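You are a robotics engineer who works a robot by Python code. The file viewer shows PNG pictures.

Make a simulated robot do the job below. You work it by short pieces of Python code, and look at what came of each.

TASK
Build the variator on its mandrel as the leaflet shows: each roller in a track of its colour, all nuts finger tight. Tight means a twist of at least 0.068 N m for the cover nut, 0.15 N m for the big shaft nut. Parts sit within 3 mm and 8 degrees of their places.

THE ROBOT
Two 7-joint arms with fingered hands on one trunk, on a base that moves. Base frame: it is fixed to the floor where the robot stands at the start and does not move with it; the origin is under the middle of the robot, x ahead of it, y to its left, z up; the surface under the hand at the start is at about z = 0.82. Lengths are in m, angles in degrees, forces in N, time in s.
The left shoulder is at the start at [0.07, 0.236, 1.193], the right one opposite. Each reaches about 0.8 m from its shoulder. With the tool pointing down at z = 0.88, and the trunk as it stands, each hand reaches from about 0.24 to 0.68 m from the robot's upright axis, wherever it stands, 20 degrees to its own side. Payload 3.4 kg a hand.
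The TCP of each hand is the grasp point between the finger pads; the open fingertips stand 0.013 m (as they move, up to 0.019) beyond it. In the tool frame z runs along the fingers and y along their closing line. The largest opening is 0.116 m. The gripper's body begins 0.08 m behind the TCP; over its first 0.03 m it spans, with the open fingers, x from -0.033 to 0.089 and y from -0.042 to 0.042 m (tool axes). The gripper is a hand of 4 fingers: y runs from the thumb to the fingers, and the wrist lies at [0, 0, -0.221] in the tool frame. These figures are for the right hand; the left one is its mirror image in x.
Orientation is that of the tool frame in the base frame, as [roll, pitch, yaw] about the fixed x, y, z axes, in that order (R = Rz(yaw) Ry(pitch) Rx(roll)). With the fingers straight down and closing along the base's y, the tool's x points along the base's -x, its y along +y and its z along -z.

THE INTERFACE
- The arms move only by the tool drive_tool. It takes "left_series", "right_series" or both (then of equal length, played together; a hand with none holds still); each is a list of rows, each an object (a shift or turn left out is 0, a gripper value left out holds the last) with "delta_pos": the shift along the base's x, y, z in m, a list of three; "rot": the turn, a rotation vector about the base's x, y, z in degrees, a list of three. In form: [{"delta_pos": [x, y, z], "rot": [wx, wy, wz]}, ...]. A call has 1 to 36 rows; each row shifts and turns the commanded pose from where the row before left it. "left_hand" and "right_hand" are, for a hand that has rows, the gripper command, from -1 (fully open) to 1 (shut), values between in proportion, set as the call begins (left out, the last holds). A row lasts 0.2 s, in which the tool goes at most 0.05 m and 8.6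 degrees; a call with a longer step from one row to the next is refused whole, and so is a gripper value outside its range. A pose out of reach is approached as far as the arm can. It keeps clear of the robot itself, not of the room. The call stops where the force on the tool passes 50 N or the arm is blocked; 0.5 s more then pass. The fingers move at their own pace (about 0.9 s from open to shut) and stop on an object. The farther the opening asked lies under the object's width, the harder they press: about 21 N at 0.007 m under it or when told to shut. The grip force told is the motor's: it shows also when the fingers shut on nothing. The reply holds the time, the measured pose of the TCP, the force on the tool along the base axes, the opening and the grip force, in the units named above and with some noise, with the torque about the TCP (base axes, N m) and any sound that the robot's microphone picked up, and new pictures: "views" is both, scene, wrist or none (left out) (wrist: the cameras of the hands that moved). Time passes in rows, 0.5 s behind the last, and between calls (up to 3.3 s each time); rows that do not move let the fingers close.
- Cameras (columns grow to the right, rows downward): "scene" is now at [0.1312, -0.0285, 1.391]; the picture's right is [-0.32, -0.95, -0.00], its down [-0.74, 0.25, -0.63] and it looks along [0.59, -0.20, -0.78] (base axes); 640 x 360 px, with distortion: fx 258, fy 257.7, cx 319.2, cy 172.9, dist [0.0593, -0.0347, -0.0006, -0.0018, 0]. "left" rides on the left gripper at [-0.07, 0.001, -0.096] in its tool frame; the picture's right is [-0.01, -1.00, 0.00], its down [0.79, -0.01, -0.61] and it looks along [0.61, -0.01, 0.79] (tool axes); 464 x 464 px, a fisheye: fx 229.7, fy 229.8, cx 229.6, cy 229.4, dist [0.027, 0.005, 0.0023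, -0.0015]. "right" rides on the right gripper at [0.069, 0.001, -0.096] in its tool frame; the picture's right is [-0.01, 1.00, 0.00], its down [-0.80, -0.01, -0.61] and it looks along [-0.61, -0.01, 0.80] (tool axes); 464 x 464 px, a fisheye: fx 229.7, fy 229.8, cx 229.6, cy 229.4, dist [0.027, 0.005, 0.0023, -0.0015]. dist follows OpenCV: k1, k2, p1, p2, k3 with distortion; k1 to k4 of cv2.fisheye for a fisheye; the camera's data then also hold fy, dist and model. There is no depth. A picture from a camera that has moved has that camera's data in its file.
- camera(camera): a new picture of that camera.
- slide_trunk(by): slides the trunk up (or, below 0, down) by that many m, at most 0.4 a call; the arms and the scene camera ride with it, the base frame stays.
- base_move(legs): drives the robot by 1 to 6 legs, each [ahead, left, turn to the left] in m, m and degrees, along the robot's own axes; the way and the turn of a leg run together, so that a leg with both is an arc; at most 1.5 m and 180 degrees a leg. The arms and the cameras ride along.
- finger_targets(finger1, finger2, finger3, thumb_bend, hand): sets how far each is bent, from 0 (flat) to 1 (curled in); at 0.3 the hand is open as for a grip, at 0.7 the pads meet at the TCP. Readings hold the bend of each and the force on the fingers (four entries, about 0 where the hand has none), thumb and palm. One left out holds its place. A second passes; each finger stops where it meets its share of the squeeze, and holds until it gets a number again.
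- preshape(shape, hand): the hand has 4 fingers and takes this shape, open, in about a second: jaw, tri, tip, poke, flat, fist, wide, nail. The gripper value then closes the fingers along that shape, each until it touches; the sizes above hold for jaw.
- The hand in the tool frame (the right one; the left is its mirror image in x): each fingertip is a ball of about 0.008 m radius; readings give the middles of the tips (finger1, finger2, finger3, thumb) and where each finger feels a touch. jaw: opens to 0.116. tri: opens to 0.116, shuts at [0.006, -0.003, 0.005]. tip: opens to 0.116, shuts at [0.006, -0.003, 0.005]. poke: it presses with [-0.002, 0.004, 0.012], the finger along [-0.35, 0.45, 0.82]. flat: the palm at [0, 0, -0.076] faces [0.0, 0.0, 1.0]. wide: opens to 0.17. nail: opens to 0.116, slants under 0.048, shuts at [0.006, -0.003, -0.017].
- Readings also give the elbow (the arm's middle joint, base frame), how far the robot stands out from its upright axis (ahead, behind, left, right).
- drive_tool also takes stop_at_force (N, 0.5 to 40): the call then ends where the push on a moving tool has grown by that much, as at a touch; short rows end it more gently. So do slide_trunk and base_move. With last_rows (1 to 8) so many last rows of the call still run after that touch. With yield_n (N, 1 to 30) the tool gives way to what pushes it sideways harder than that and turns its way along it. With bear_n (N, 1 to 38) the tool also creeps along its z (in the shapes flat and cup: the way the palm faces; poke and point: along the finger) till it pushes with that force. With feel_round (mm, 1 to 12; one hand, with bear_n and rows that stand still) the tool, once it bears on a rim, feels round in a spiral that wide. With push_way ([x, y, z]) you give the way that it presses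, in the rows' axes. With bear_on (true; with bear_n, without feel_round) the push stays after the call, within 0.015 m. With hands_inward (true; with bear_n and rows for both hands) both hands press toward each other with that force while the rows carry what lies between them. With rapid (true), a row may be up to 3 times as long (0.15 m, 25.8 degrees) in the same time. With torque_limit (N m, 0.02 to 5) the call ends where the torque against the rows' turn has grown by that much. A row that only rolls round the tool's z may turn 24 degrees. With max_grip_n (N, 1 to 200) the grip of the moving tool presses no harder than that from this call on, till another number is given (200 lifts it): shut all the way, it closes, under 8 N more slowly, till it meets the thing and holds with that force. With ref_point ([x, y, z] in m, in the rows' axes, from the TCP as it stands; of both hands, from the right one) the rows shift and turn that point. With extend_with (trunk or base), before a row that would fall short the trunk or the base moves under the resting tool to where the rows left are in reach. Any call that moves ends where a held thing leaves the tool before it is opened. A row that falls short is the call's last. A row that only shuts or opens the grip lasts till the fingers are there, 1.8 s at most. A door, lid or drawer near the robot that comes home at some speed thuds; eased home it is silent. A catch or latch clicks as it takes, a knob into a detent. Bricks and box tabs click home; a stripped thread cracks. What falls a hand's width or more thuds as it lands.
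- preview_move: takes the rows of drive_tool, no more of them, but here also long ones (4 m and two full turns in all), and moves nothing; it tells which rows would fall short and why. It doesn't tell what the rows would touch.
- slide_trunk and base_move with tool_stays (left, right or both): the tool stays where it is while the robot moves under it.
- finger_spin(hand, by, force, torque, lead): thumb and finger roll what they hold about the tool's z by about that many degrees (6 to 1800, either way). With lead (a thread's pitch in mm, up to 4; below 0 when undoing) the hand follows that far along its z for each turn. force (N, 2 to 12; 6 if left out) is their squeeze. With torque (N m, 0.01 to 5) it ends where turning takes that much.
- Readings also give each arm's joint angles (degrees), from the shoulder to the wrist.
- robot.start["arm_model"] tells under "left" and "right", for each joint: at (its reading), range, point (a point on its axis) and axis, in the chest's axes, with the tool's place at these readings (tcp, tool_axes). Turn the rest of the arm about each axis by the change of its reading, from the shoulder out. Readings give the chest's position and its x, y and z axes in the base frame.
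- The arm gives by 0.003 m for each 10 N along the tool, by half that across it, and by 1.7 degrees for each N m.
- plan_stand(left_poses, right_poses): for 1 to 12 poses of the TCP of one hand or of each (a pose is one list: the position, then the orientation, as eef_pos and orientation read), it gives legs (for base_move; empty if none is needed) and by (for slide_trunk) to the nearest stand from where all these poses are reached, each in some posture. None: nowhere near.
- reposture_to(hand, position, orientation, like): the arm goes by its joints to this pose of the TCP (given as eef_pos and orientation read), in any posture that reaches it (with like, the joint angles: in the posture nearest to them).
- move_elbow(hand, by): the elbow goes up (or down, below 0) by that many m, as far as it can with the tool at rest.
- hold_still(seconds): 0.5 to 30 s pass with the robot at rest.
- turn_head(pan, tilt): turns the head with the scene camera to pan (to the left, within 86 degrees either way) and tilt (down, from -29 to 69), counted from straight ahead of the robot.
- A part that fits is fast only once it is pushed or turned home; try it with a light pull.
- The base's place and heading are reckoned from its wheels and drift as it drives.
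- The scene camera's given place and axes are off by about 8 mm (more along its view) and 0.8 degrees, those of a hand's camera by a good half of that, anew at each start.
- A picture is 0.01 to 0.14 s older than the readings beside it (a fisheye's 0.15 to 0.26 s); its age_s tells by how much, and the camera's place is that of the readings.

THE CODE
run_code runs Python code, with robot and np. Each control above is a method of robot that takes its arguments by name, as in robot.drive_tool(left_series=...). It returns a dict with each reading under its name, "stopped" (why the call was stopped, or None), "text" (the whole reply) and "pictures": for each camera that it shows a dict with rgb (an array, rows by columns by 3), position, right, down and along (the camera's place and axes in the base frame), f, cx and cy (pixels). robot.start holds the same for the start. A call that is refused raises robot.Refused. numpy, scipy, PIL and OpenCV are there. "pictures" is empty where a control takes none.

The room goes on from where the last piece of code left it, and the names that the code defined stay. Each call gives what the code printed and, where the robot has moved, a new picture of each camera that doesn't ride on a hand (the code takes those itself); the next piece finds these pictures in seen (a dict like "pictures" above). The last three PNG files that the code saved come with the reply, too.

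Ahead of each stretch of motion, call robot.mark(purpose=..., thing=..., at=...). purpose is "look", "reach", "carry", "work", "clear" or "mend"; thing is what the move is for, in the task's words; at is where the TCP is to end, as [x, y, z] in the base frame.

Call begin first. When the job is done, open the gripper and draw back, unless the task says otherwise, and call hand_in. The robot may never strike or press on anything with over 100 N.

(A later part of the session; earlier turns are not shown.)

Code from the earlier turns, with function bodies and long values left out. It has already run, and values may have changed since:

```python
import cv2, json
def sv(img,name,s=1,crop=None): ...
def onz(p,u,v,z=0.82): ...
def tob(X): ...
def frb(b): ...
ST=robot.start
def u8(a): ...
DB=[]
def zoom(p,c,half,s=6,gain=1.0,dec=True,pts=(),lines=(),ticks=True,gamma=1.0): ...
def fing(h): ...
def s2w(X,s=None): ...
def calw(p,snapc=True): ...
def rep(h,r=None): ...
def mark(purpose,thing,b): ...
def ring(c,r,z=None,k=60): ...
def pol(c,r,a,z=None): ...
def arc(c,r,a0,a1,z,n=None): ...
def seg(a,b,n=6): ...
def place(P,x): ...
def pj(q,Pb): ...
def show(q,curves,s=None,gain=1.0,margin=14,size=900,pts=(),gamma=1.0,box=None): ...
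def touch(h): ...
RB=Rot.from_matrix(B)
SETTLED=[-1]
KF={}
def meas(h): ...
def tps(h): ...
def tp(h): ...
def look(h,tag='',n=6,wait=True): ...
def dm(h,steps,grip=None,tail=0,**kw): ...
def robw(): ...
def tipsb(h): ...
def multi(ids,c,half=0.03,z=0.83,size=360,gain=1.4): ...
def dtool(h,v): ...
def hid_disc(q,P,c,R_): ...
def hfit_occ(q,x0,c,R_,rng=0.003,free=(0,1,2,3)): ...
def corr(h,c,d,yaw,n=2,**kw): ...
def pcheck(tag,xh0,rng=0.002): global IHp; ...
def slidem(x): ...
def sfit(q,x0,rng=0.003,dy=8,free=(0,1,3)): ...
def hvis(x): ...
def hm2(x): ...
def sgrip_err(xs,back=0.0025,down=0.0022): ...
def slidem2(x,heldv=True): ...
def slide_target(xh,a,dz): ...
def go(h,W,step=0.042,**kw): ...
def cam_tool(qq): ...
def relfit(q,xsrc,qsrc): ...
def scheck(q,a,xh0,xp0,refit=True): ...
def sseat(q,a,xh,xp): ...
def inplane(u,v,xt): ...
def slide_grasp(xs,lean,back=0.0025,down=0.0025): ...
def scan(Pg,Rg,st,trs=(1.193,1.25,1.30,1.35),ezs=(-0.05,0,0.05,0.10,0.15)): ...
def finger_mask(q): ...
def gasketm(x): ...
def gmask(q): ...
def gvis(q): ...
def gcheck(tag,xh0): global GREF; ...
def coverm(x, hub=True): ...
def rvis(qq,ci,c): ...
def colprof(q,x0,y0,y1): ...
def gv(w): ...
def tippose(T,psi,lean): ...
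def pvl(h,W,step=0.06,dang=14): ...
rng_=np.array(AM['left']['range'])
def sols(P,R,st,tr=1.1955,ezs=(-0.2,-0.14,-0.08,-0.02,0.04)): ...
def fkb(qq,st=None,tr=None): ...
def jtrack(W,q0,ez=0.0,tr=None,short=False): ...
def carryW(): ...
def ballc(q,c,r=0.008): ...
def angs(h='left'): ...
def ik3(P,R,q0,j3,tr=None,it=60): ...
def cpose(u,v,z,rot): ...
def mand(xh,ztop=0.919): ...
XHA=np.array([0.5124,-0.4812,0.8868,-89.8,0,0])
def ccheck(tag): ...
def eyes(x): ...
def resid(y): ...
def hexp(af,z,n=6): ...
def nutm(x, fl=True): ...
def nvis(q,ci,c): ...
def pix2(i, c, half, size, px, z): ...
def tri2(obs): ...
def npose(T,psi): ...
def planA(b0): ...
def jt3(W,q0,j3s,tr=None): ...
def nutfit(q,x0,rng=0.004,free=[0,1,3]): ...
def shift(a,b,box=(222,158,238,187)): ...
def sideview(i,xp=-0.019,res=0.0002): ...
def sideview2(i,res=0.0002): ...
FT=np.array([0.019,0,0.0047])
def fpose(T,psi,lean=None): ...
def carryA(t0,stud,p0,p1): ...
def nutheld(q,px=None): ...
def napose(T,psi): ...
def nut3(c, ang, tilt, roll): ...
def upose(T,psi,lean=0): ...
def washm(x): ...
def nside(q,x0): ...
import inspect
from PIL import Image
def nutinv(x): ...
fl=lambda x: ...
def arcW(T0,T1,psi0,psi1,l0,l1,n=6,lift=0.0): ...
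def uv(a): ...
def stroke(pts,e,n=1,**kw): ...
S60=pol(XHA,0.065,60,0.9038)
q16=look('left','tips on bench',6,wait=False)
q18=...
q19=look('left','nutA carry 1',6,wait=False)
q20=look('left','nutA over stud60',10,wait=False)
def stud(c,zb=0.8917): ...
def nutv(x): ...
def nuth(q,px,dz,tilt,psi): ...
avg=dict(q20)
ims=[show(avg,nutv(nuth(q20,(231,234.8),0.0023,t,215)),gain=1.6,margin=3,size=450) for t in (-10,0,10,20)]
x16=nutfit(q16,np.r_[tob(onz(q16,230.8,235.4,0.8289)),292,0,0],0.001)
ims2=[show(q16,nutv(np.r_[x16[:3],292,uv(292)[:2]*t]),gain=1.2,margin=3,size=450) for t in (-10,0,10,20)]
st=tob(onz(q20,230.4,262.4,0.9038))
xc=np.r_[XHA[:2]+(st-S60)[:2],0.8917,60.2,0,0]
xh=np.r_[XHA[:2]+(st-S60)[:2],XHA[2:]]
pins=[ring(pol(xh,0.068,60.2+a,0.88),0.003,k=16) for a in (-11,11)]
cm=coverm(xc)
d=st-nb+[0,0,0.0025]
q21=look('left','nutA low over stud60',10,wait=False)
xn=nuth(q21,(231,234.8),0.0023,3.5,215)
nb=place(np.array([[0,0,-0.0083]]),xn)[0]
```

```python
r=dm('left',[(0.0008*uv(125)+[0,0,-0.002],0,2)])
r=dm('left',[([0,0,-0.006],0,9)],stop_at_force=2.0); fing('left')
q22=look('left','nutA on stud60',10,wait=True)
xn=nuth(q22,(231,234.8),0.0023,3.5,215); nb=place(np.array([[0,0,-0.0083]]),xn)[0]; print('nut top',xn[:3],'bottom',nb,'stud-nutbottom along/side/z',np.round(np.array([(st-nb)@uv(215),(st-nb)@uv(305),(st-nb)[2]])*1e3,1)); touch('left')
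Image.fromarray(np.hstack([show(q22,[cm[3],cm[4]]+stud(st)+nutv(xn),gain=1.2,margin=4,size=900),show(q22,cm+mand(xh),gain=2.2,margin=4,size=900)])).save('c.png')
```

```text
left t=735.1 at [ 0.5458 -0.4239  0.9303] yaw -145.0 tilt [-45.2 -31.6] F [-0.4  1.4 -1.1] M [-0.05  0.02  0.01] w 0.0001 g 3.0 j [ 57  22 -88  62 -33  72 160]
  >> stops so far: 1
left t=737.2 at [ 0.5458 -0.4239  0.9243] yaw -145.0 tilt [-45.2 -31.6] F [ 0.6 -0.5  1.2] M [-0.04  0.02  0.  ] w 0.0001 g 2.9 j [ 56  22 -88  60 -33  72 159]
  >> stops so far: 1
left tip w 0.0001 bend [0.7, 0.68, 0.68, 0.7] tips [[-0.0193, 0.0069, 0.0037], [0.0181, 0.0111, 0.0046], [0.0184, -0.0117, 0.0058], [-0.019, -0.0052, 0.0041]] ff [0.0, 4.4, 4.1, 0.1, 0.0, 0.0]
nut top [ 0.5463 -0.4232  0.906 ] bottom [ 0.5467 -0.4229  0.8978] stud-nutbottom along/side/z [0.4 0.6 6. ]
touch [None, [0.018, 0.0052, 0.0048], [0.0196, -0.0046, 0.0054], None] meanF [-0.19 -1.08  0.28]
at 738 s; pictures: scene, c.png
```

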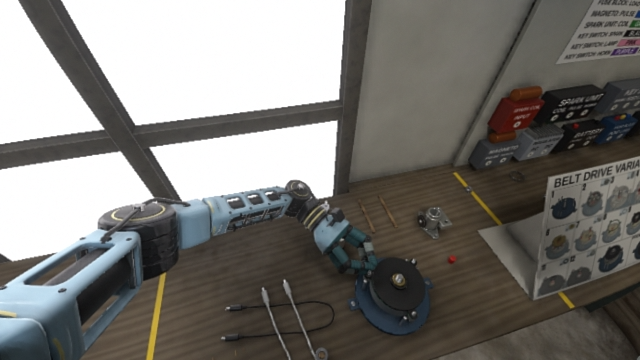

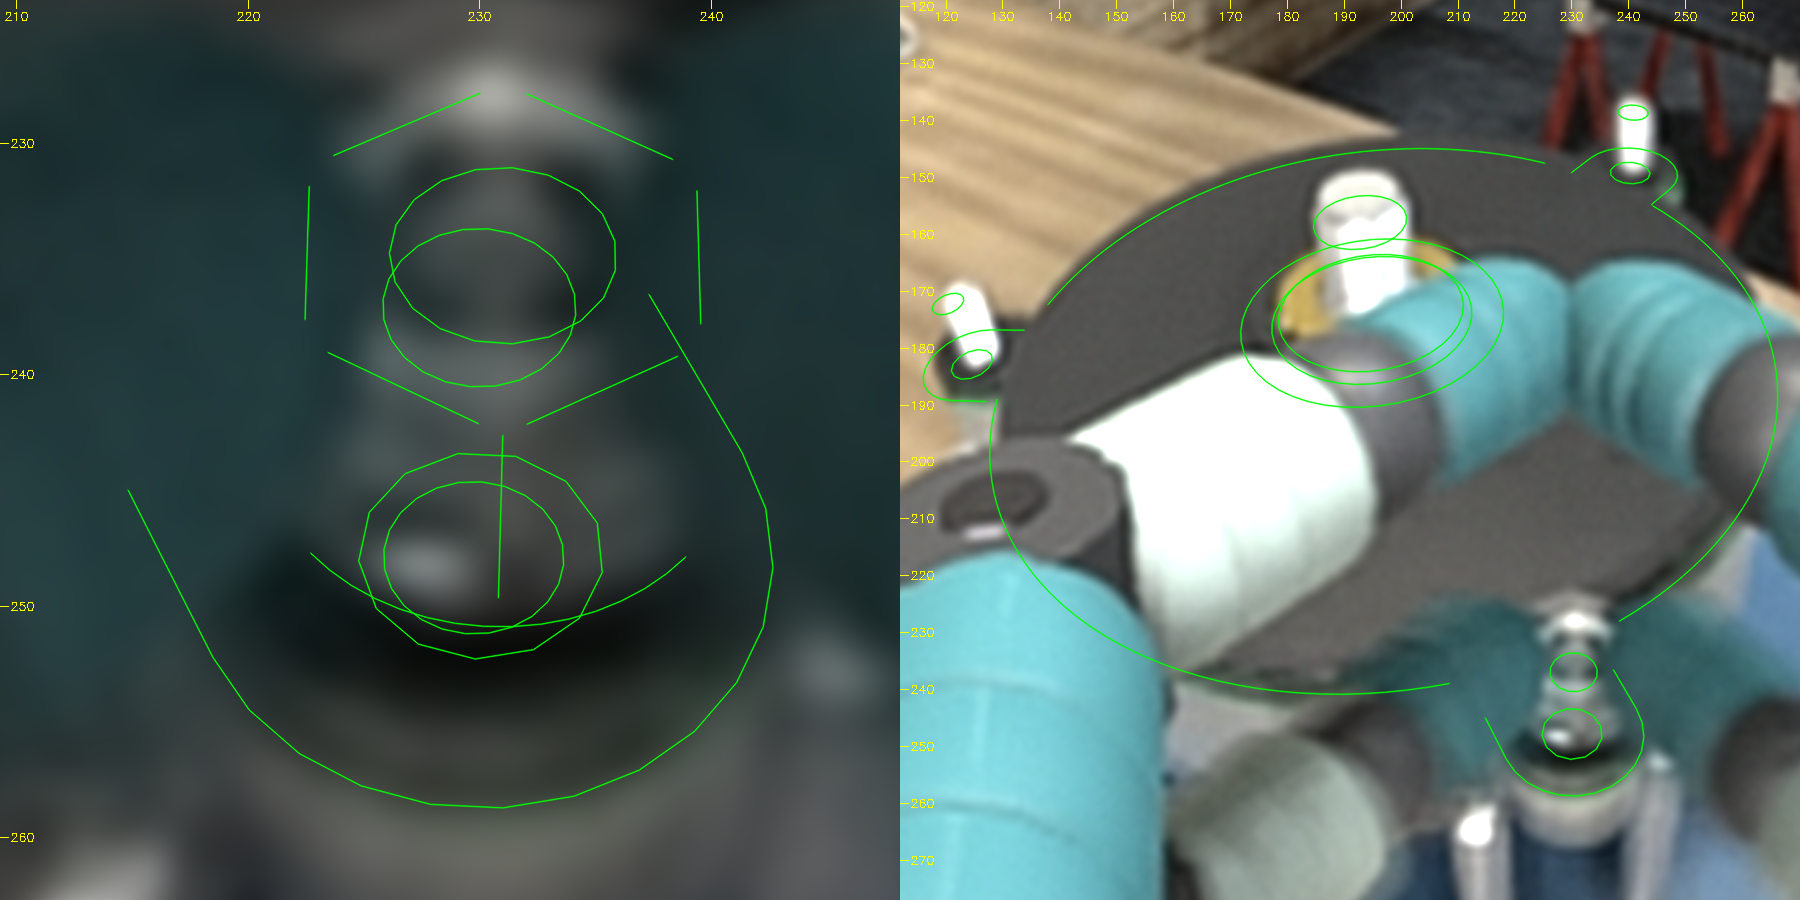

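```python
print(ST['text'])
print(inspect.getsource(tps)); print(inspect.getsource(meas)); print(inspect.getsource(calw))
print(tp('left')[0], tob(s2w(meas('left')[0])))
ims=[]
for dz in (0.001,0.002,0.003,0.004):
    ims.append(show(q22,coverm(xc+[0,0,dz,0,0,0])+mand(xh+[0,0,dz,0],0.919+dz),gain=2.2,margin=4,size=700))
Image.fromarray(np.vstack([np.hstack(ims[:2]),np.hstack(ims[2:])])).save('c.png')
```

```text
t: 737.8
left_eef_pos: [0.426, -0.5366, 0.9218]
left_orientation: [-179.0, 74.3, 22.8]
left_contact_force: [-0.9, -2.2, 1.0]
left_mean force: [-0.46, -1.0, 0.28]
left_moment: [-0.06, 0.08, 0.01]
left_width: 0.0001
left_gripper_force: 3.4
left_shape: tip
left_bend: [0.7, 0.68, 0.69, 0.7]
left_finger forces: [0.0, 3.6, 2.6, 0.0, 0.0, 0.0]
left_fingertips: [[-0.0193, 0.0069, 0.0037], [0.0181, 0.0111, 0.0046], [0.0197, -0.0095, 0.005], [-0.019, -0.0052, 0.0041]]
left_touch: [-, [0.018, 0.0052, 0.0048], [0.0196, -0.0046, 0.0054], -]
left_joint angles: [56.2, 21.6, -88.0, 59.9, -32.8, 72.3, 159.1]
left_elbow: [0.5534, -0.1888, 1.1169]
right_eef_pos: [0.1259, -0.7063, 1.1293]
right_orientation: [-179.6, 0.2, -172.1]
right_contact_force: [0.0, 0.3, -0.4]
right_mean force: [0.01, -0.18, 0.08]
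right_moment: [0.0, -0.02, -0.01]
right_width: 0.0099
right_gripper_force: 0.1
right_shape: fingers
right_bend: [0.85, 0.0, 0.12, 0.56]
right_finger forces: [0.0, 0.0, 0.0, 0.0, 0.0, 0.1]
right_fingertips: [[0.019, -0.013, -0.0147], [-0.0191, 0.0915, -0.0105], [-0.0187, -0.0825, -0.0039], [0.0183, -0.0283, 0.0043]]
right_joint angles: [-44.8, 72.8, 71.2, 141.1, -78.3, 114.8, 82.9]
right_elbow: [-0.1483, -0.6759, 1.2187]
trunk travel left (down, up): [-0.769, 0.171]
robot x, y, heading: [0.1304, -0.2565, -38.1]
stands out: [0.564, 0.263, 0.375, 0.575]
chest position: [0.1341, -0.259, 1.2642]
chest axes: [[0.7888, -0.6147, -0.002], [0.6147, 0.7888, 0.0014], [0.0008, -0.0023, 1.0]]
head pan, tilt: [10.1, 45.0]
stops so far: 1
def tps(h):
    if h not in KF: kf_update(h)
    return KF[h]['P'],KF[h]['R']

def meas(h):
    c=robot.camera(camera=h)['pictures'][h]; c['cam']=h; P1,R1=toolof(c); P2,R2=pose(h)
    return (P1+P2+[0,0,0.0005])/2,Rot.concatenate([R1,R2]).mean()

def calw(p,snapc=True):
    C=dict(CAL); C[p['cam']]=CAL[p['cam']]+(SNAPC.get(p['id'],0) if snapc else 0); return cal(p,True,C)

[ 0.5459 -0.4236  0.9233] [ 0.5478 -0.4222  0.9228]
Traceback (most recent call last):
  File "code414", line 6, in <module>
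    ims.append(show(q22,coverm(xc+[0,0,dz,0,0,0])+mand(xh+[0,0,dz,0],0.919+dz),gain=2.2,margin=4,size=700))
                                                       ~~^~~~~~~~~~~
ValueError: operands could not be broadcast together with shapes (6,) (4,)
at 739 s; pictures: none, as the robot has not moved
```

```python
q23=look('left','nutA on stud60 b',10,wait=False)
ims=[]
for dz in (0.001,0.003):
    o=np.array([0,0,dz,0,0,0]); ims.append(show(q22,coverm(xc+o)+mand(xh+o,0.919+dz),gain=2.2,margin=4,size=800))
Image.fromarray(np.hstack(ims)).save('c.png')
Image.fromarray(np.hstack([zoom(x,(230,242),22,14,3.0) for x in (q21,q22,q23)])).save('a.png')
s3=look('scene','nutA on stud60',8,wait=False); Image.fromarray(zoom(s3,pj(s3,st)[0],40,11,1.8)).save('b.png')
```

```text
at 739 s; pictures: c.png, a.png, b.png
```

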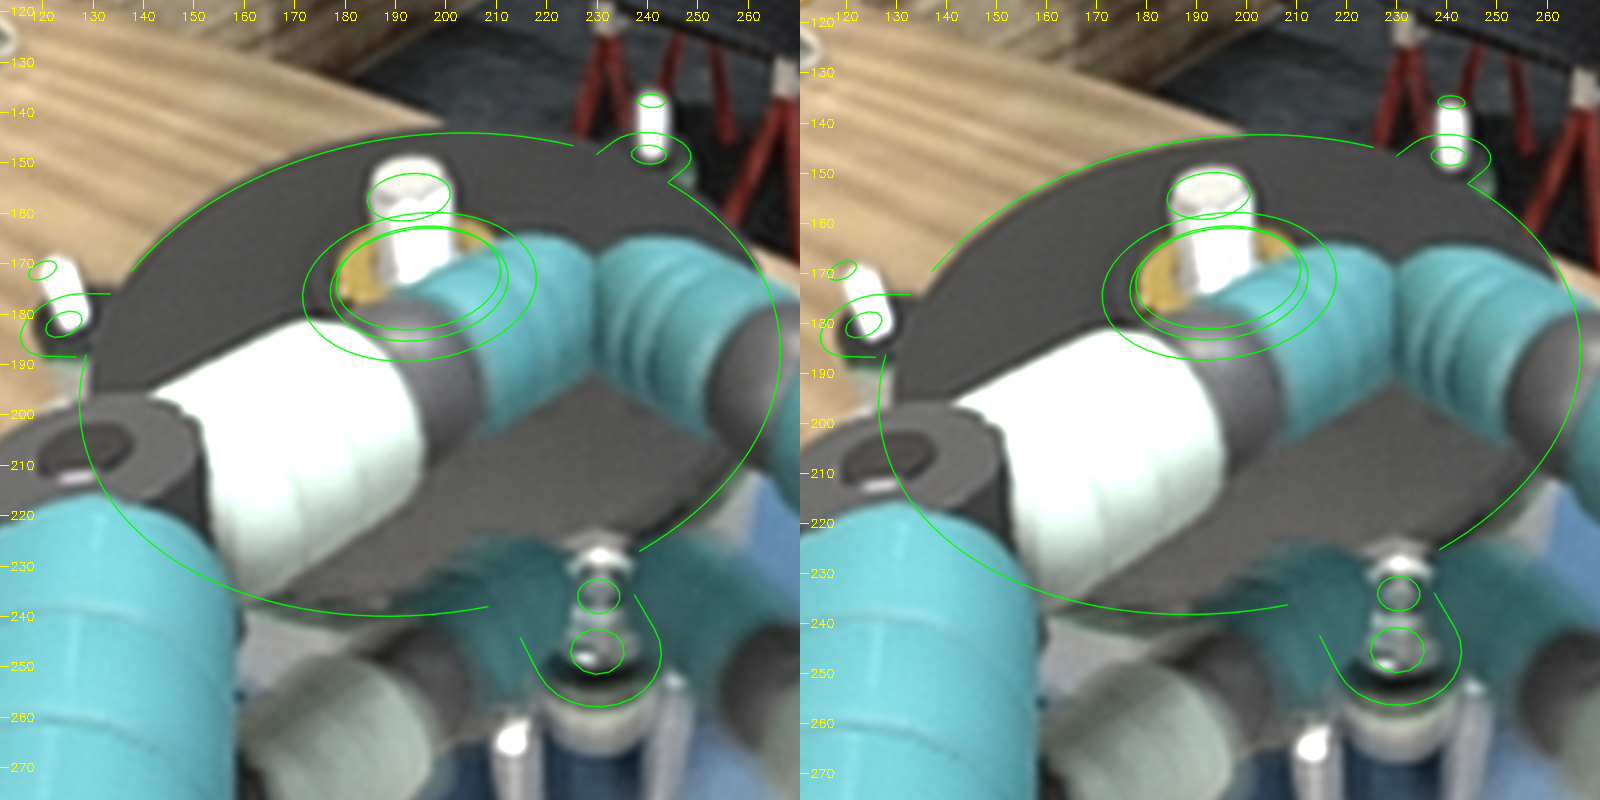

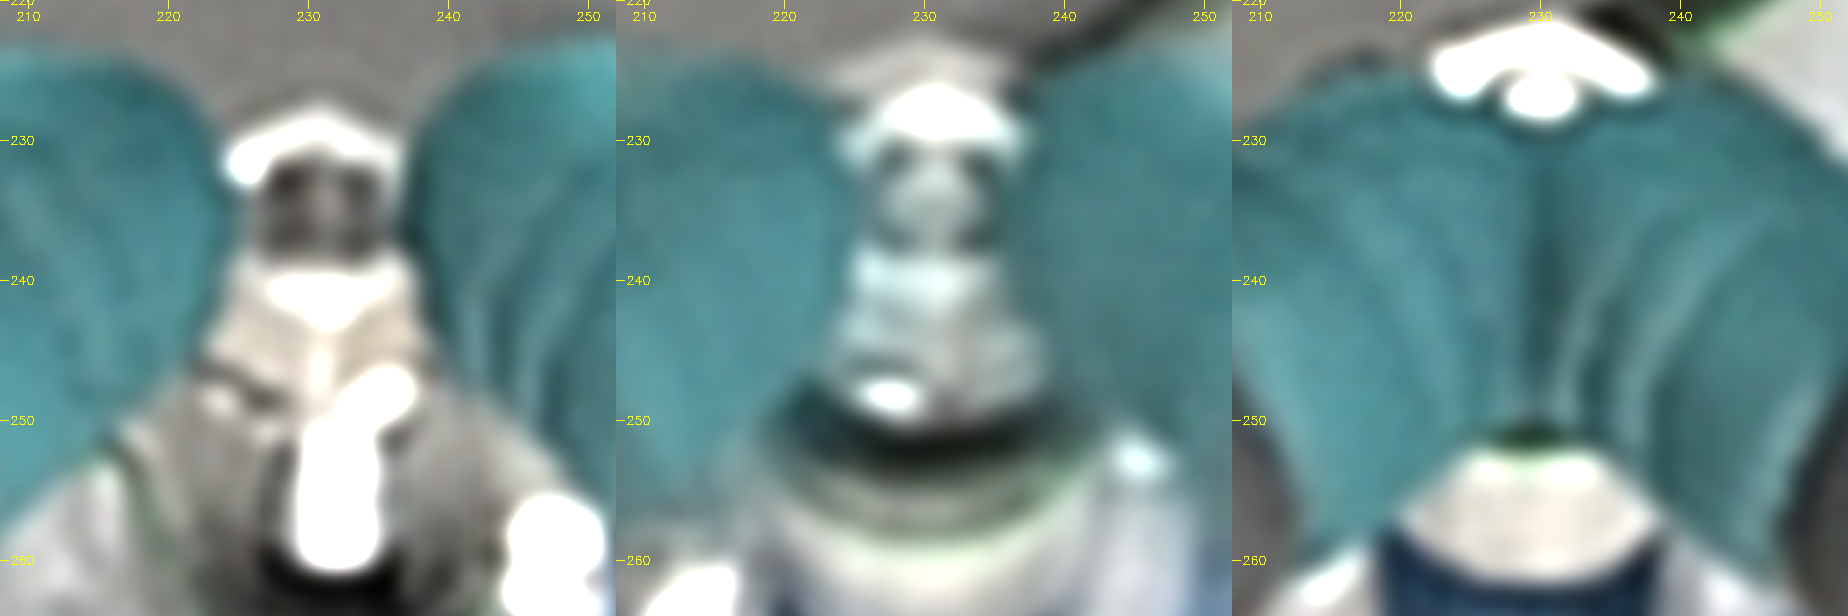

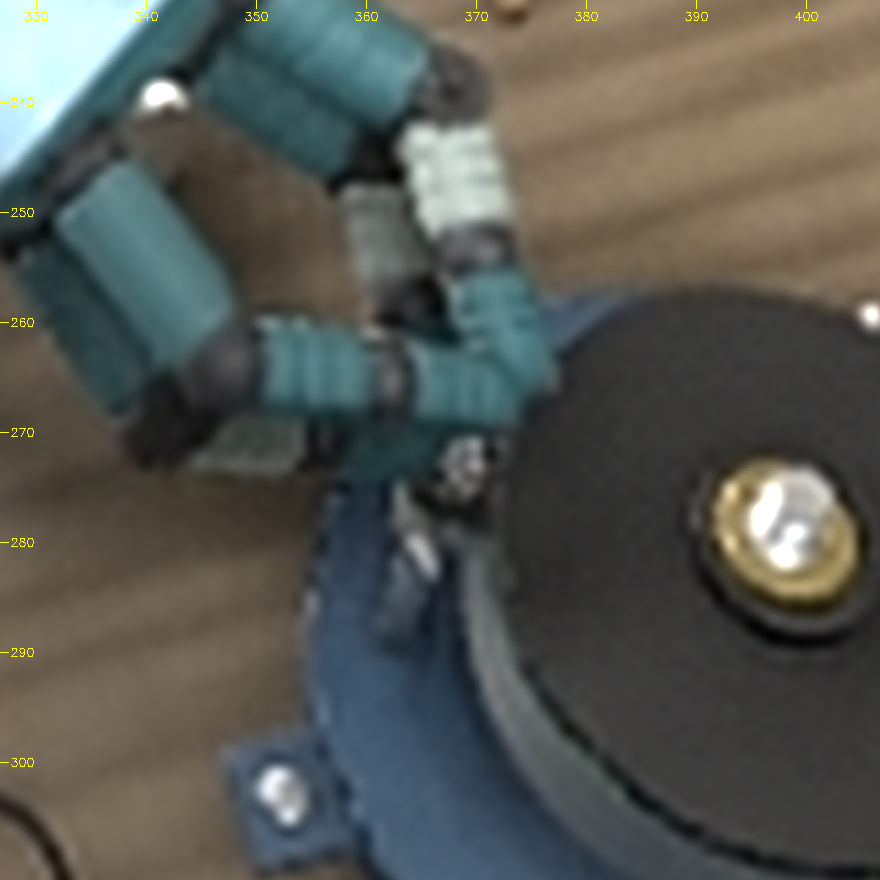

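```python
KF.clear(); SETTLED[0]=-1
q24=look('left','nutA left on stud',8,wait=True); rep('left'); fing('left'); touch('left'); print(tipsb('left'))
ims=[show(q24,coverm(xc)+mand(xh,0.919),gain=2.2,margin=4,size=800),cv2.resize(zoom(q24,(230,235),25,16,1.6),(800,800))]
Image.fromarray(np.hstack(ims)).save('c.png')
for x in (q21,q22,q23,q24): print(tob(x['position']),x['sd'],x['st']['left_eef_pos'],x['st']['left_orientation'])
```

```text
left t=739.3 at [ 0.5486 -0.4208  0.9234] yaw -145.1 tilt [-45.2 -31.5] F [3.4 3.3 2.4] M [ 0.02 -0.06  0.01] w 0.0001 g 3.4 j [ 56  22 -88  60 -33  72 159]
left tip w 0.0001 bend [0.71, 0.71, 0.72, 0.7] tips [[-0.0191, 0.0054, 0.0041], [0.0188, 0.0055, 0.0031], [0.019, -0.005, 0.0028], [-0.019, -0.0035, 0.0042]] ff [0.0, 3.1, 4.7, 0.1, 0.0, 0.1]
touch [None, [0.0213, 0.004, 0.0084], [0.0191, -0.0033, 0.0082], None] meanF [4.21 3.   2.16]
[[ 0.5442 -0.4306  0.9406]
 [ 0.5535 -0.4241  0.9045]
 [ 0.5478 -0.4153  0.9044]
 [ 0.5391 -0.4233  0.9405]]
[ 0.6122 -0.3801  1.0254] [0. 0. 0.] [0.4259, -0.5375, 0.9323] [-179.0, 74.4, 23.1]
[ 0.6119 -0.3793  1.0164] [0.0012 0.0003 0.0005] [0.426, -0.5366, 0.9218] [-179.0, 74.3, 22.8]
[ 0.6119 -0.3793  1.0164] [0. 0. 0.] [0.426, -0.5366, 0.9218] [-179.0, 74.3, 22.8]
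[ 0.6143 -0.3766  1.0167] [0. 0. 0.] [0.4282, -0.5344, 0.923] [-179.0, 74.2, 22.8]
at 739 s; pictures: scene, c.png
```

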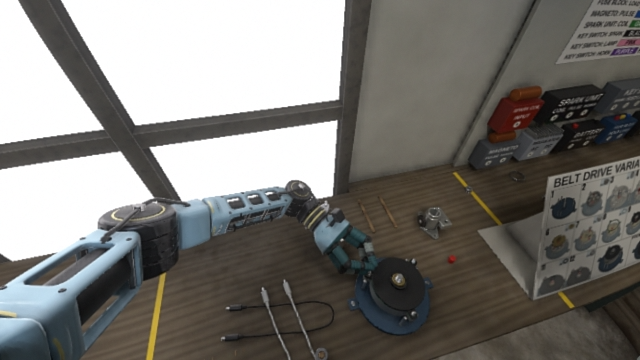

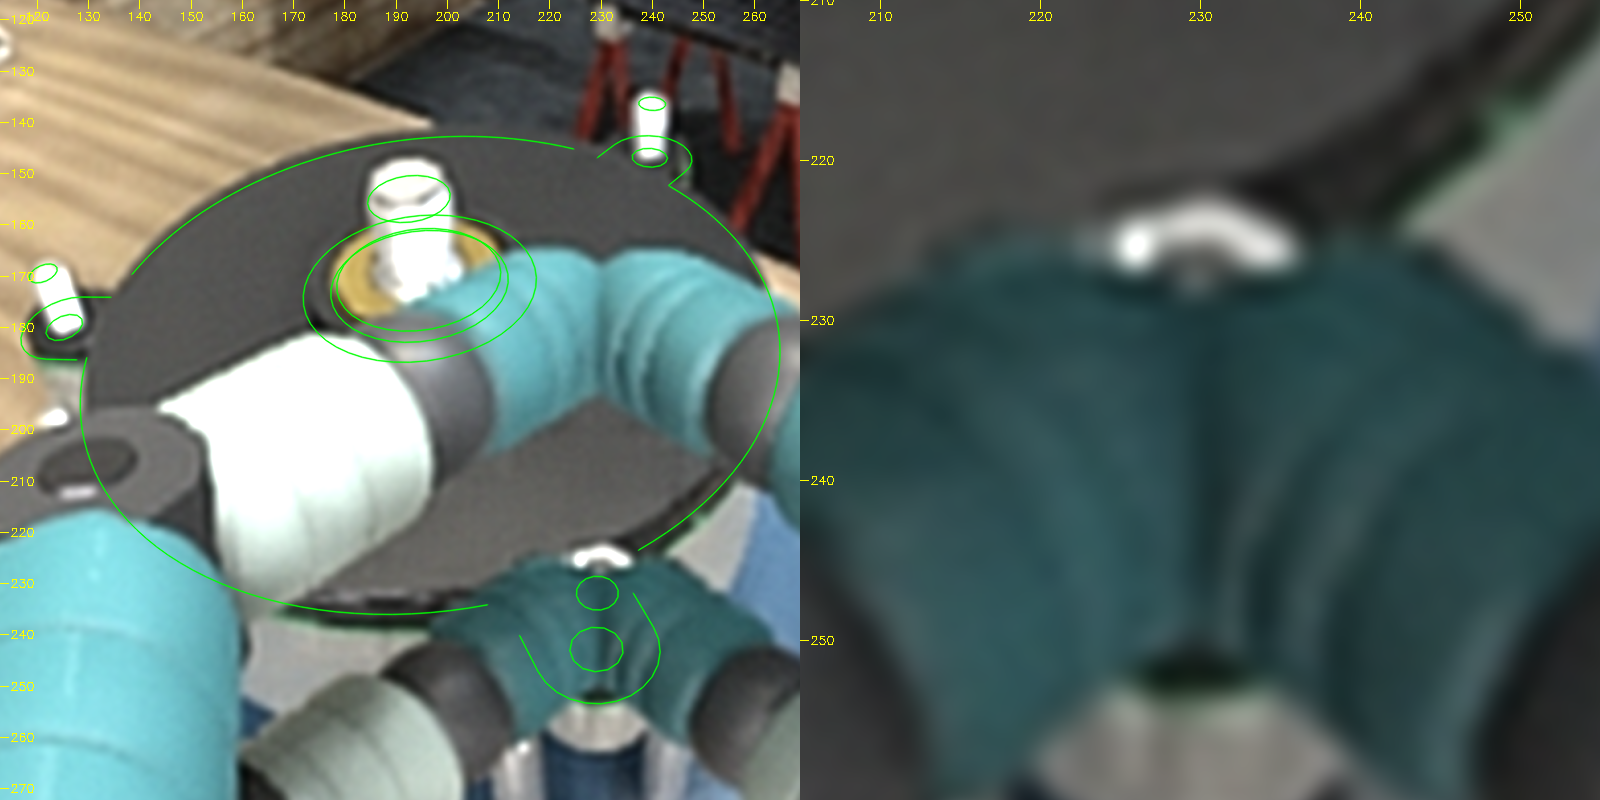

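```python
mark('clear','cover nut',tp('left')[0]+[0,0,0.002])
r=dm('left',[([0,0,0],0,2),([0,0,0.002],0,1)],grip=gv(0.02),max_grip_n=200,tail=1); fing('left'); KF.clear()
q25=look('left','nutA released',10,wait=True); rep('left')
Image.fromarray(np.hstack([show(q25,coverm(xc)+mand(xh,0.919),gain=2.2,margin=4,size=800),cv2.resize(zoom(q25,(230,240),22,16,1.8),(800,800))])).save('c.png')
```

```text
left t=742.3 at [ 0.5486 -0.4208  0.9254] yaw -145.1 tilt [-45.2 -31.5] F [ 0.3 -1.2 -1.3] M [-0.01 -0.01  0.04] w 0.0192 g 0.0 j [ 57  22 -88  60 -33  72 160]
  >> stops so far: 1
left tip w 0.0192 bend [0.63, 0.63, 0.63, 0.64] tips [[-0.0186, 0.0177, 0.0058], [0.0188, 0.0176, 0.0043], [0.0192, -0.0174, 0.0048], [-0.0191, -0.0182, 0.005]] ff [0.0, 0.0, 0.1, 0.1, 0.0, 0.0]
left t=742.8 at [ 0.5471 -0.424   0.9258] yaw -145.1 tilt [-45.3 -31.5] F [-0.1  0.6 -0.1] M [-0.03  0.    0.02] w 0.0192 g 0.0 j [ 57  22 -88  60 -33  72 160]
at 743 s; pictures: scene, c.png
```

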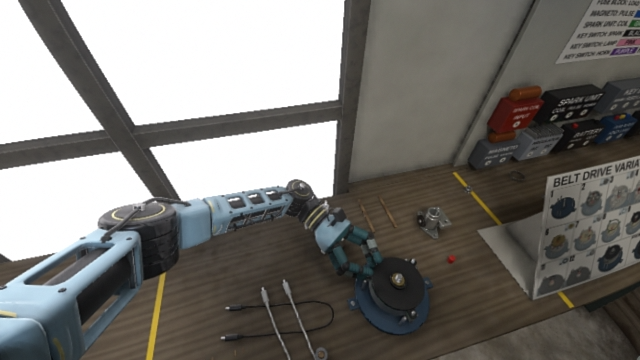

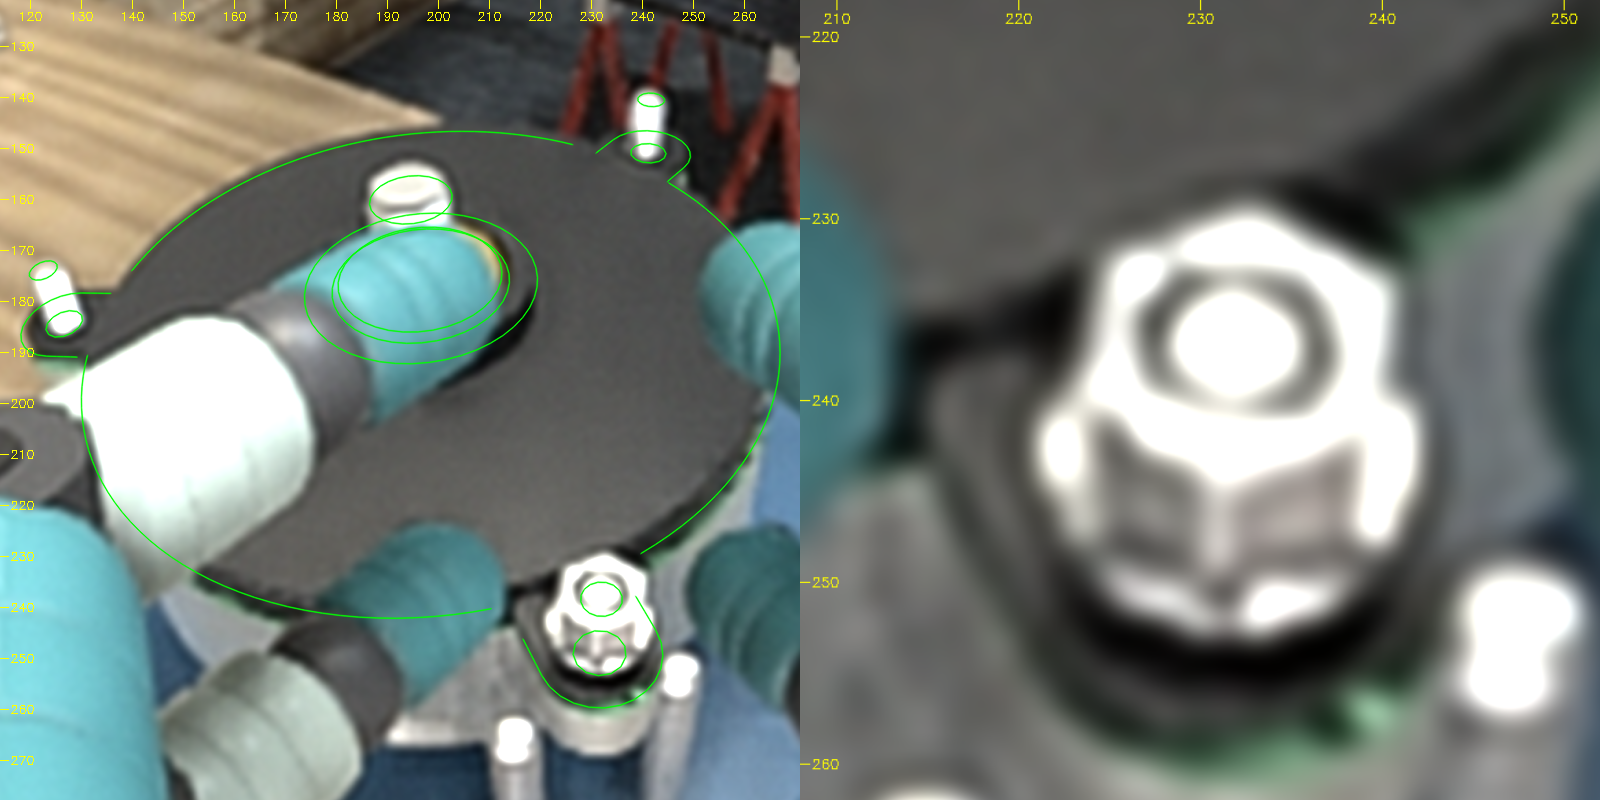

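```python
NC=np.array([0.7864,0.4855,0.8289]); NB=np.array([0.665,-1.0767,0.8289])
def best(P,k=6):
    out=[]
    for p in DB:
        try:
            c=calw(p); o=tob(c['position']); px=pj(c,P)[0]; H,Wd=p['rgb'].shape[:2]; d=P-o
            if 10<px[0]<Wd-10 and 10<px[1]<H-10 and frb(d)@c['along']>0.3*np.linalg.norm(d): out.append((round(np.linalg.norm(d),3),p['id'],p['cam'],p['tag'],np.round(px).tolist()))
        except Exception as e_: pass
    return sorted(out)[:k]
for o in best(NC,10): print(o)
print()
for o in best(NB,10): print(o)
```

```text
(np.float64(0.177), 161, 'left', 'slideA grip', [61.0, 157.0])
(np.float64(0.178), 160, 'left', 'slideA down', [62.0, 157.0])
(np.float64(0.205), 159, 'left', 'slideA hover', [92.0, 160.0])
(np.float64(0.336), 130, 'left', 'blueC grip', [228.0, 399.0])
(np.float64(0.352), 129, 'left', 'blueC hover', [227.0, 379.0])
(np.float64(0.355), 224, 'left', 'cover lean low', [11.0, 162.0])
(np.float64(0.36), 225, 'left', 'cover lifted lean', [15.0, 166.0])
(np.float64(0.363), 223, 'left', 'cover lean hover', [20.0, 175.0])
(np.float64(0.417), 205, 'left', 'cover high', [417.0, 179.0])
(np.float64(0.422), 128, 'left', 'C hover', [246.0, 316.0])

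(np.float64(0.164), 184, 'left', 'slideB grip', [336.0, 239.0])
(np.float64(0.173), 183, 'left', 'slideC2 mid', [332.0, 228.0])
(np.float64(0.181), 182, 'left', 'slideB hover', [332.0, 222.0])
(np.float64(0.195), 64, 'left', 'red 1 pinched', [18.0, 191.0])
(np.float64(0.197), 62, 'left', 'red 1 levelled', [17.0, 200.0])
(np.float64(0.197), 63, 'left', 'red 1 down', [17.0, 200.0])
(np.float64(0.214), 60, 'left', 'over red 1', [38.0, 178.0])
(np.float64(0.214), 61, 'left', 'red 1 lifted', [36.0, 180.0])
(np.float64(0.285), 181, 'left', 'slideB high', [292.0, 161.0])
(np.float64(0.3), 139, 'left', 'blueB grip', [185.0, 366.0])
at 743 s; pictures: none, as the robot has not moved
```

```python
Image.fromarray(np.vstack([multi([161,160,159,130],NC,0.014,0.8289,420,1.3),multi([184,183,182,181],NB,0.014,0.8289,420,1.3)])).save('c.png')
sc=[o for o in best(NC,300) if o[2]=='scene'][:4]; print(sc)
sv(DB[sc[0][1]]['rgb'],'a.png',2)
sv(np.hstack([DB[128]['rgb'],DB[159]['rgb']]),'b.png',2)
```

```text
[(np.float64(0.827), 127, 'scene', '', [126.0, 226.0]), (np.float64(0.891), 170, 'scene', '', [132.0, 196.0]), (np.float64(0.982), 0, 'scene', 'S0', [147.0, 127.0]), (np.float64(1.611), 175, 'scene', '', [193.0, 186.0])]
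at 743 s; pictures: c.png, a.png, b.png
```

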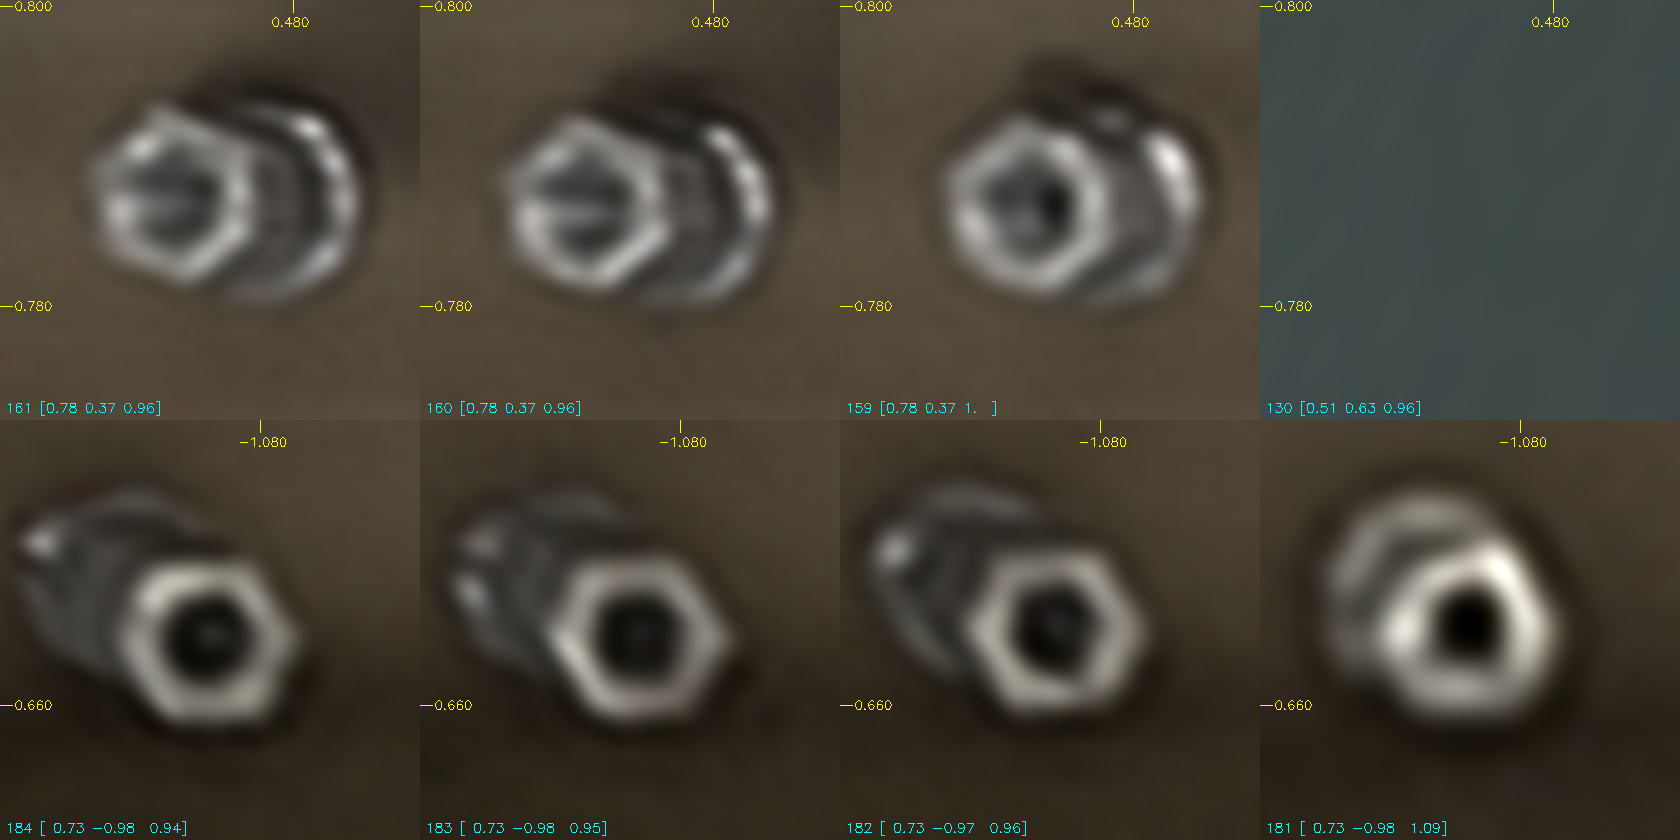

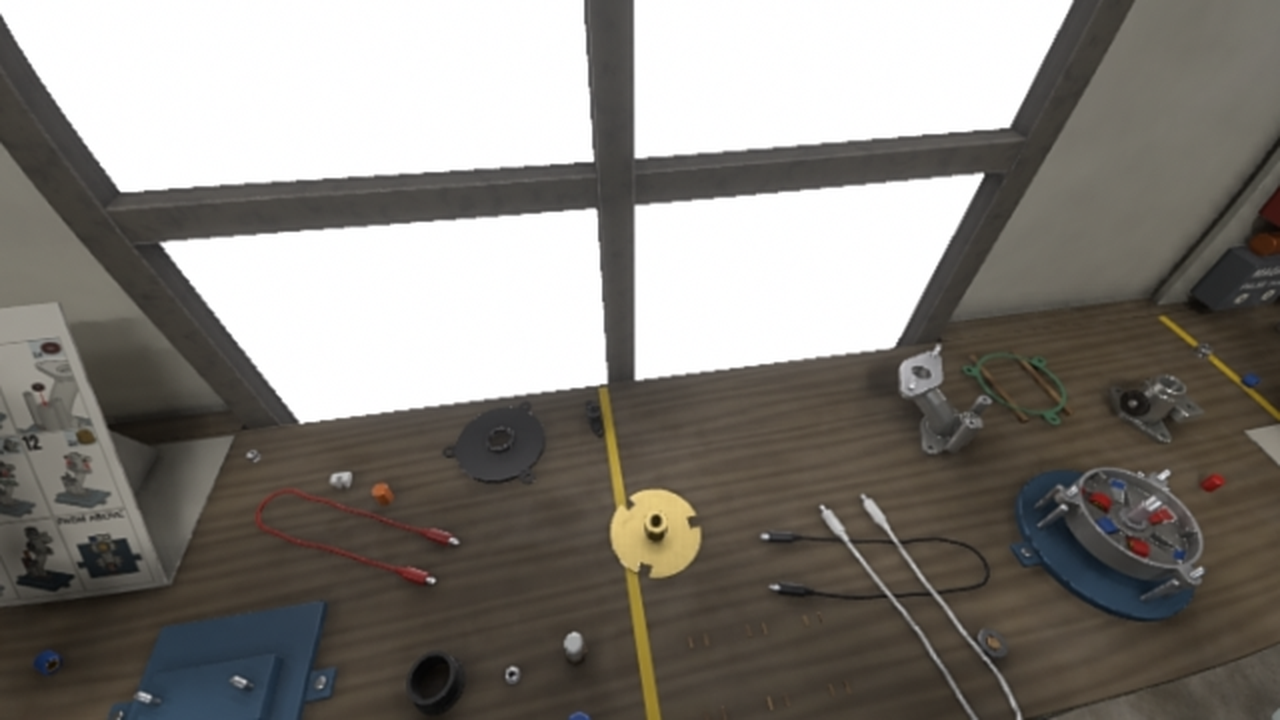

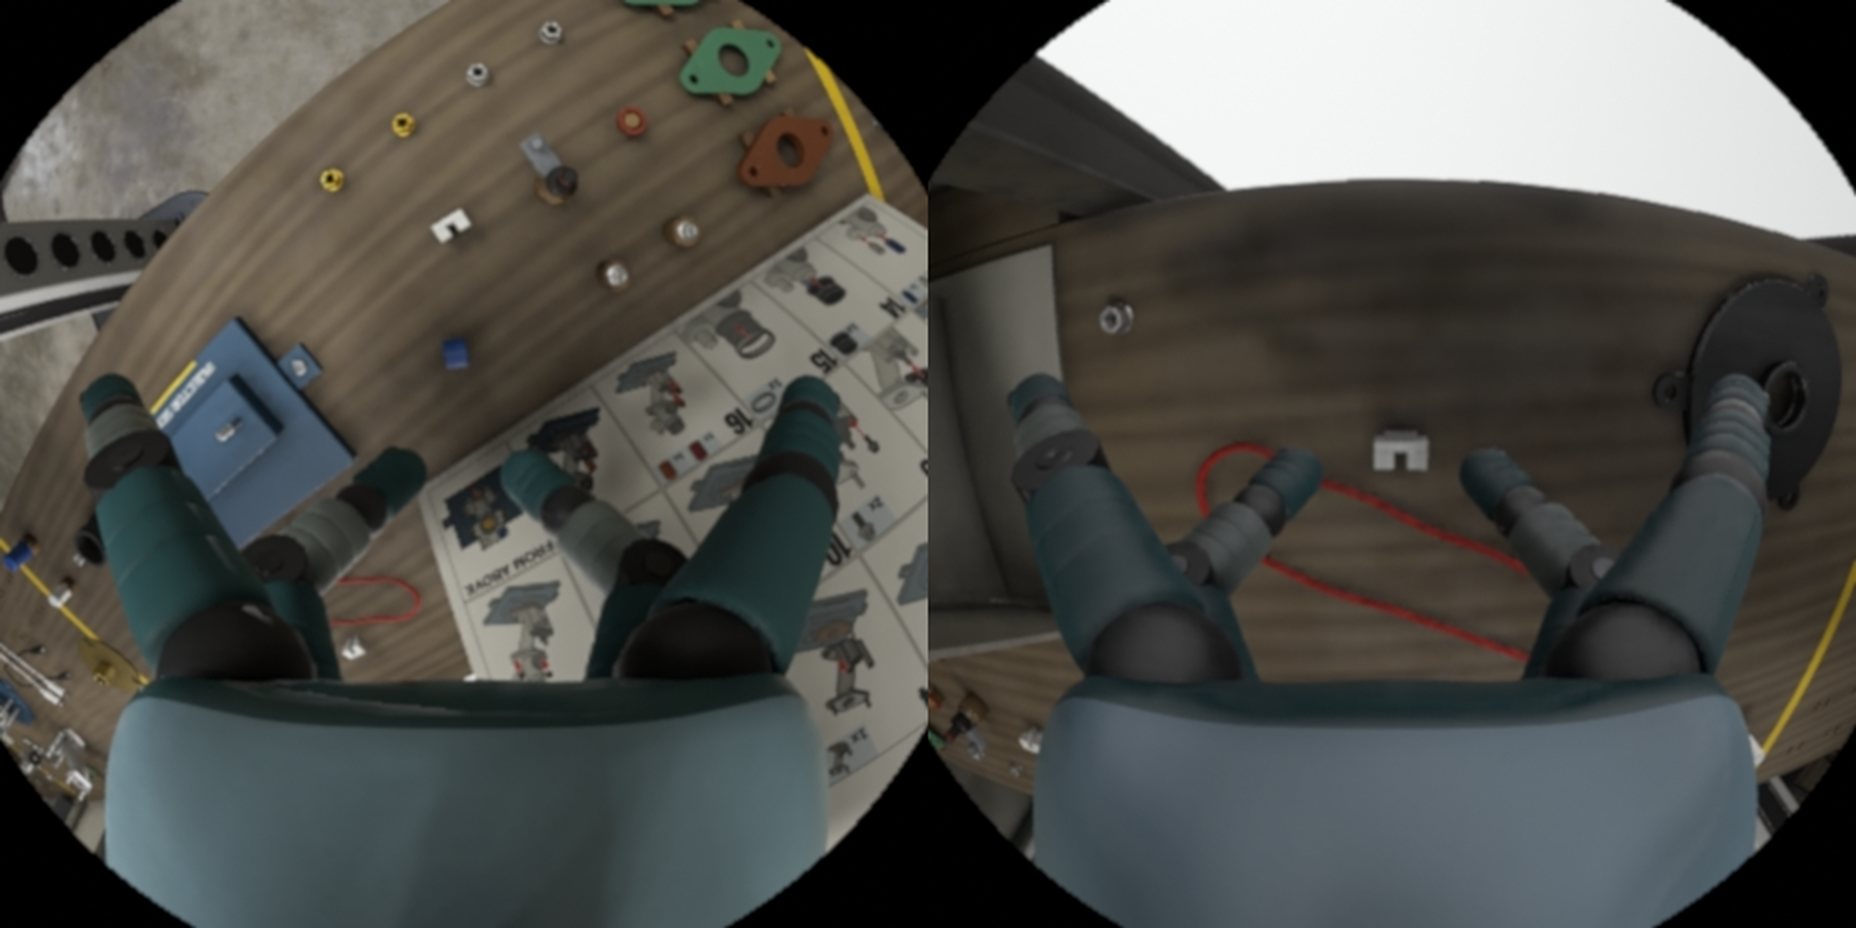

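```python
print(robw(), rng_)
def branches(P,R,tr,j3s=range(-140,41,15),seeds=None):
    out=[]
    for j3 in j3s:
        got=[]
        for s in seeds or ([60,30,j3,80,-30,60,150],[60,30,j3,80,-30,-60,150],[60,80,j3,80,140,60,-20],[60,80,j3,80,-140,60,-20],[40,60,j3,80,40,-50,100],[40,60,j3,80,-90,60,0],[40,60,j3,80,90,60,0]):
            qq,e_,m,pts=ik3(P,R,s,j3,tr,it=80)
            qq[[4,6]]=(qq[[4,6]]+180)%360-180; m=np.minimum(qq-rng_[:,0],rng_[:,1]-qq).min()
            if e_<0.002 and m>0 and not any(np.abs(qq-g).max()<3 for g in got): got.append(qq); out.append((j3,qq,m,pts))
    return out
for tr in (1.16,1.21):
    print('trunk',tr)
    for j3,qq,m,pts in branches(*fpose(NC-[0,0,0.0025],70),tr): print(np.round(qq).astype(int).tolist(),'m %.0f'%m,'elb',np.round(pts[1],2))
```

```text
(np.float64(0.19569655913113276), np.float64(-0.2170996594323344), np.float64(-25.129896005939134)) [[ -66.  170.]
 [ -23.  147.]
 [-147.  147.]
 [   2.  144.]
 [-164.  164.]
 [-115.  115.]
 [-172.  172.]]
trunk 1.16
[76, 80, -140, 54, -155, 51, 51] m 7 elb [0.52 0.19 1.12]
[76, 80, -140, 54, 25, -51, -129] m 7 elb [0.52 0.19 1.12]
[65, 82, -125, 54, -158, 51, 49] m 6 elb [0.52 0.19 1.12]
[65, 82, -125, 54, 22, -52, -131] m 22 elb [0.52 0.19 1.12]
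[53, 83, -110, 54, -160, 52, 47] m 4 elb [0.51 0.19 1.11]
[53, 83, -110, 54, 20, -52, -133] m 37 elb [0.51 0.19 1.11]
[41, 83, -95, 54, -162, 53, 45] m 2 elb [0.51 0.2  1.11]
[41, 83, -95, 54, 18, -53, -135] m 37 elb [0.51 0.2  1.11]
[28, 83, -80, 54, 16, -53, -136] m 36 elb [0.5  0.2  1.11]
[16, 82, -65, 54, 14, -53, -138] m 34 elb [0.5 0.2 1.1]
[5, 81, -50, 54, 11, -54, -140] m 32 elb [0.49 0.2  1.1 ]
[-6, 79, -35, 54, 8, -54, -143] m 29 elb [0.49 0.2  1.09]
[-14, 76, -20, 54, 4, -54, -147] m 25 elb [0.48 0.2  1.08]
[-18, 70, -5, 54, -4, -54, -154] m 18 elb [0.46 0.2  1.06]
[-17, 62, 10, 54, -14, -53, -163] m 9 elb [0.45 0.19 1.03]
[-12, 51, 25, 54, 153, 50, 5] m 11 elb [0.45 0.17 1.  ]
[-2, 42, 40, 54, 139, 44, -7] m 25 elb [0.45 0.14 0.97]
trunk 1.21
[56, 66, -140, 38, -143, 43, 59] m 7 elb [0.54 0.15 1.12]
[56, 66, -140, 38, 37, -43, -121] m 7 elb [0.54 0.15 1.12]
[50, 69, -125, 38, -150, 45, 56] m 14 elb [0.54 0.16 1.12]
[50, 69, -125, 38, 30, -45, -124] m 22 elb [0.54 0.16 1.12]
[42, 70, -110, 38, -155, 46, 52] m 9 elb [0.53 0.16 1.12]
[42, 70, -110, 38, 25, -46, -128] m 36 elb [0.53 0.16 1.12]
[34, 71, -95, 38, -161, 47, 49] m 3 elb [0.52 0.17 1.11]
[34, 71, -95, 38, 19, -47, -131] m 36 elb [0.52 0.17 1.11]
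[26, 71, -80, 38, 14, -48, -134] m 36 elb [0.51 0.17 1.11]
[19, 70, -65, 38, 8, -48, -137] m 35 elb [0.51 0.17 1.1 ]
[12, 68, -50, 38, 2, -48, -141] m 31 elb [0.5  0.17 1.09]
[6, 66, -35, 38, -5, -48, -145] m 27 elb [0.49 0.17 1.08]
[1, 62, -20, 38, -13, -48, -150] m 22 elb [0.49 0.17 1.07]
[-1, 57, -5, 38, 157, 46, 24] m 7 elb [0.48 0.16 1.06]
[-1, 57, -5, 38, -23, -46, -156] m 16 elb [0.48 0.16 1.06]
[0, 52, 10, 38, 146, 44, 18] m 18 elb [0.48 0.15 1.04]
[0, 52, 10, 38, -34, -44, -162] m 10 elb [0.48 0.15 1.04]
[3, 46, 25, 38, 134, 40, 12] m 30 elb [0.48 0.14 1.03]
[3, 46, 25, 38, -46, -40, -168] m 4 elb [0.48 0.14 1.03]
[7, 40, 40, 38, 120, 36, 6] m 36 elb [0.48 0.12 1.02]
at 743 s; pictures: none, as the robot has not moved
```

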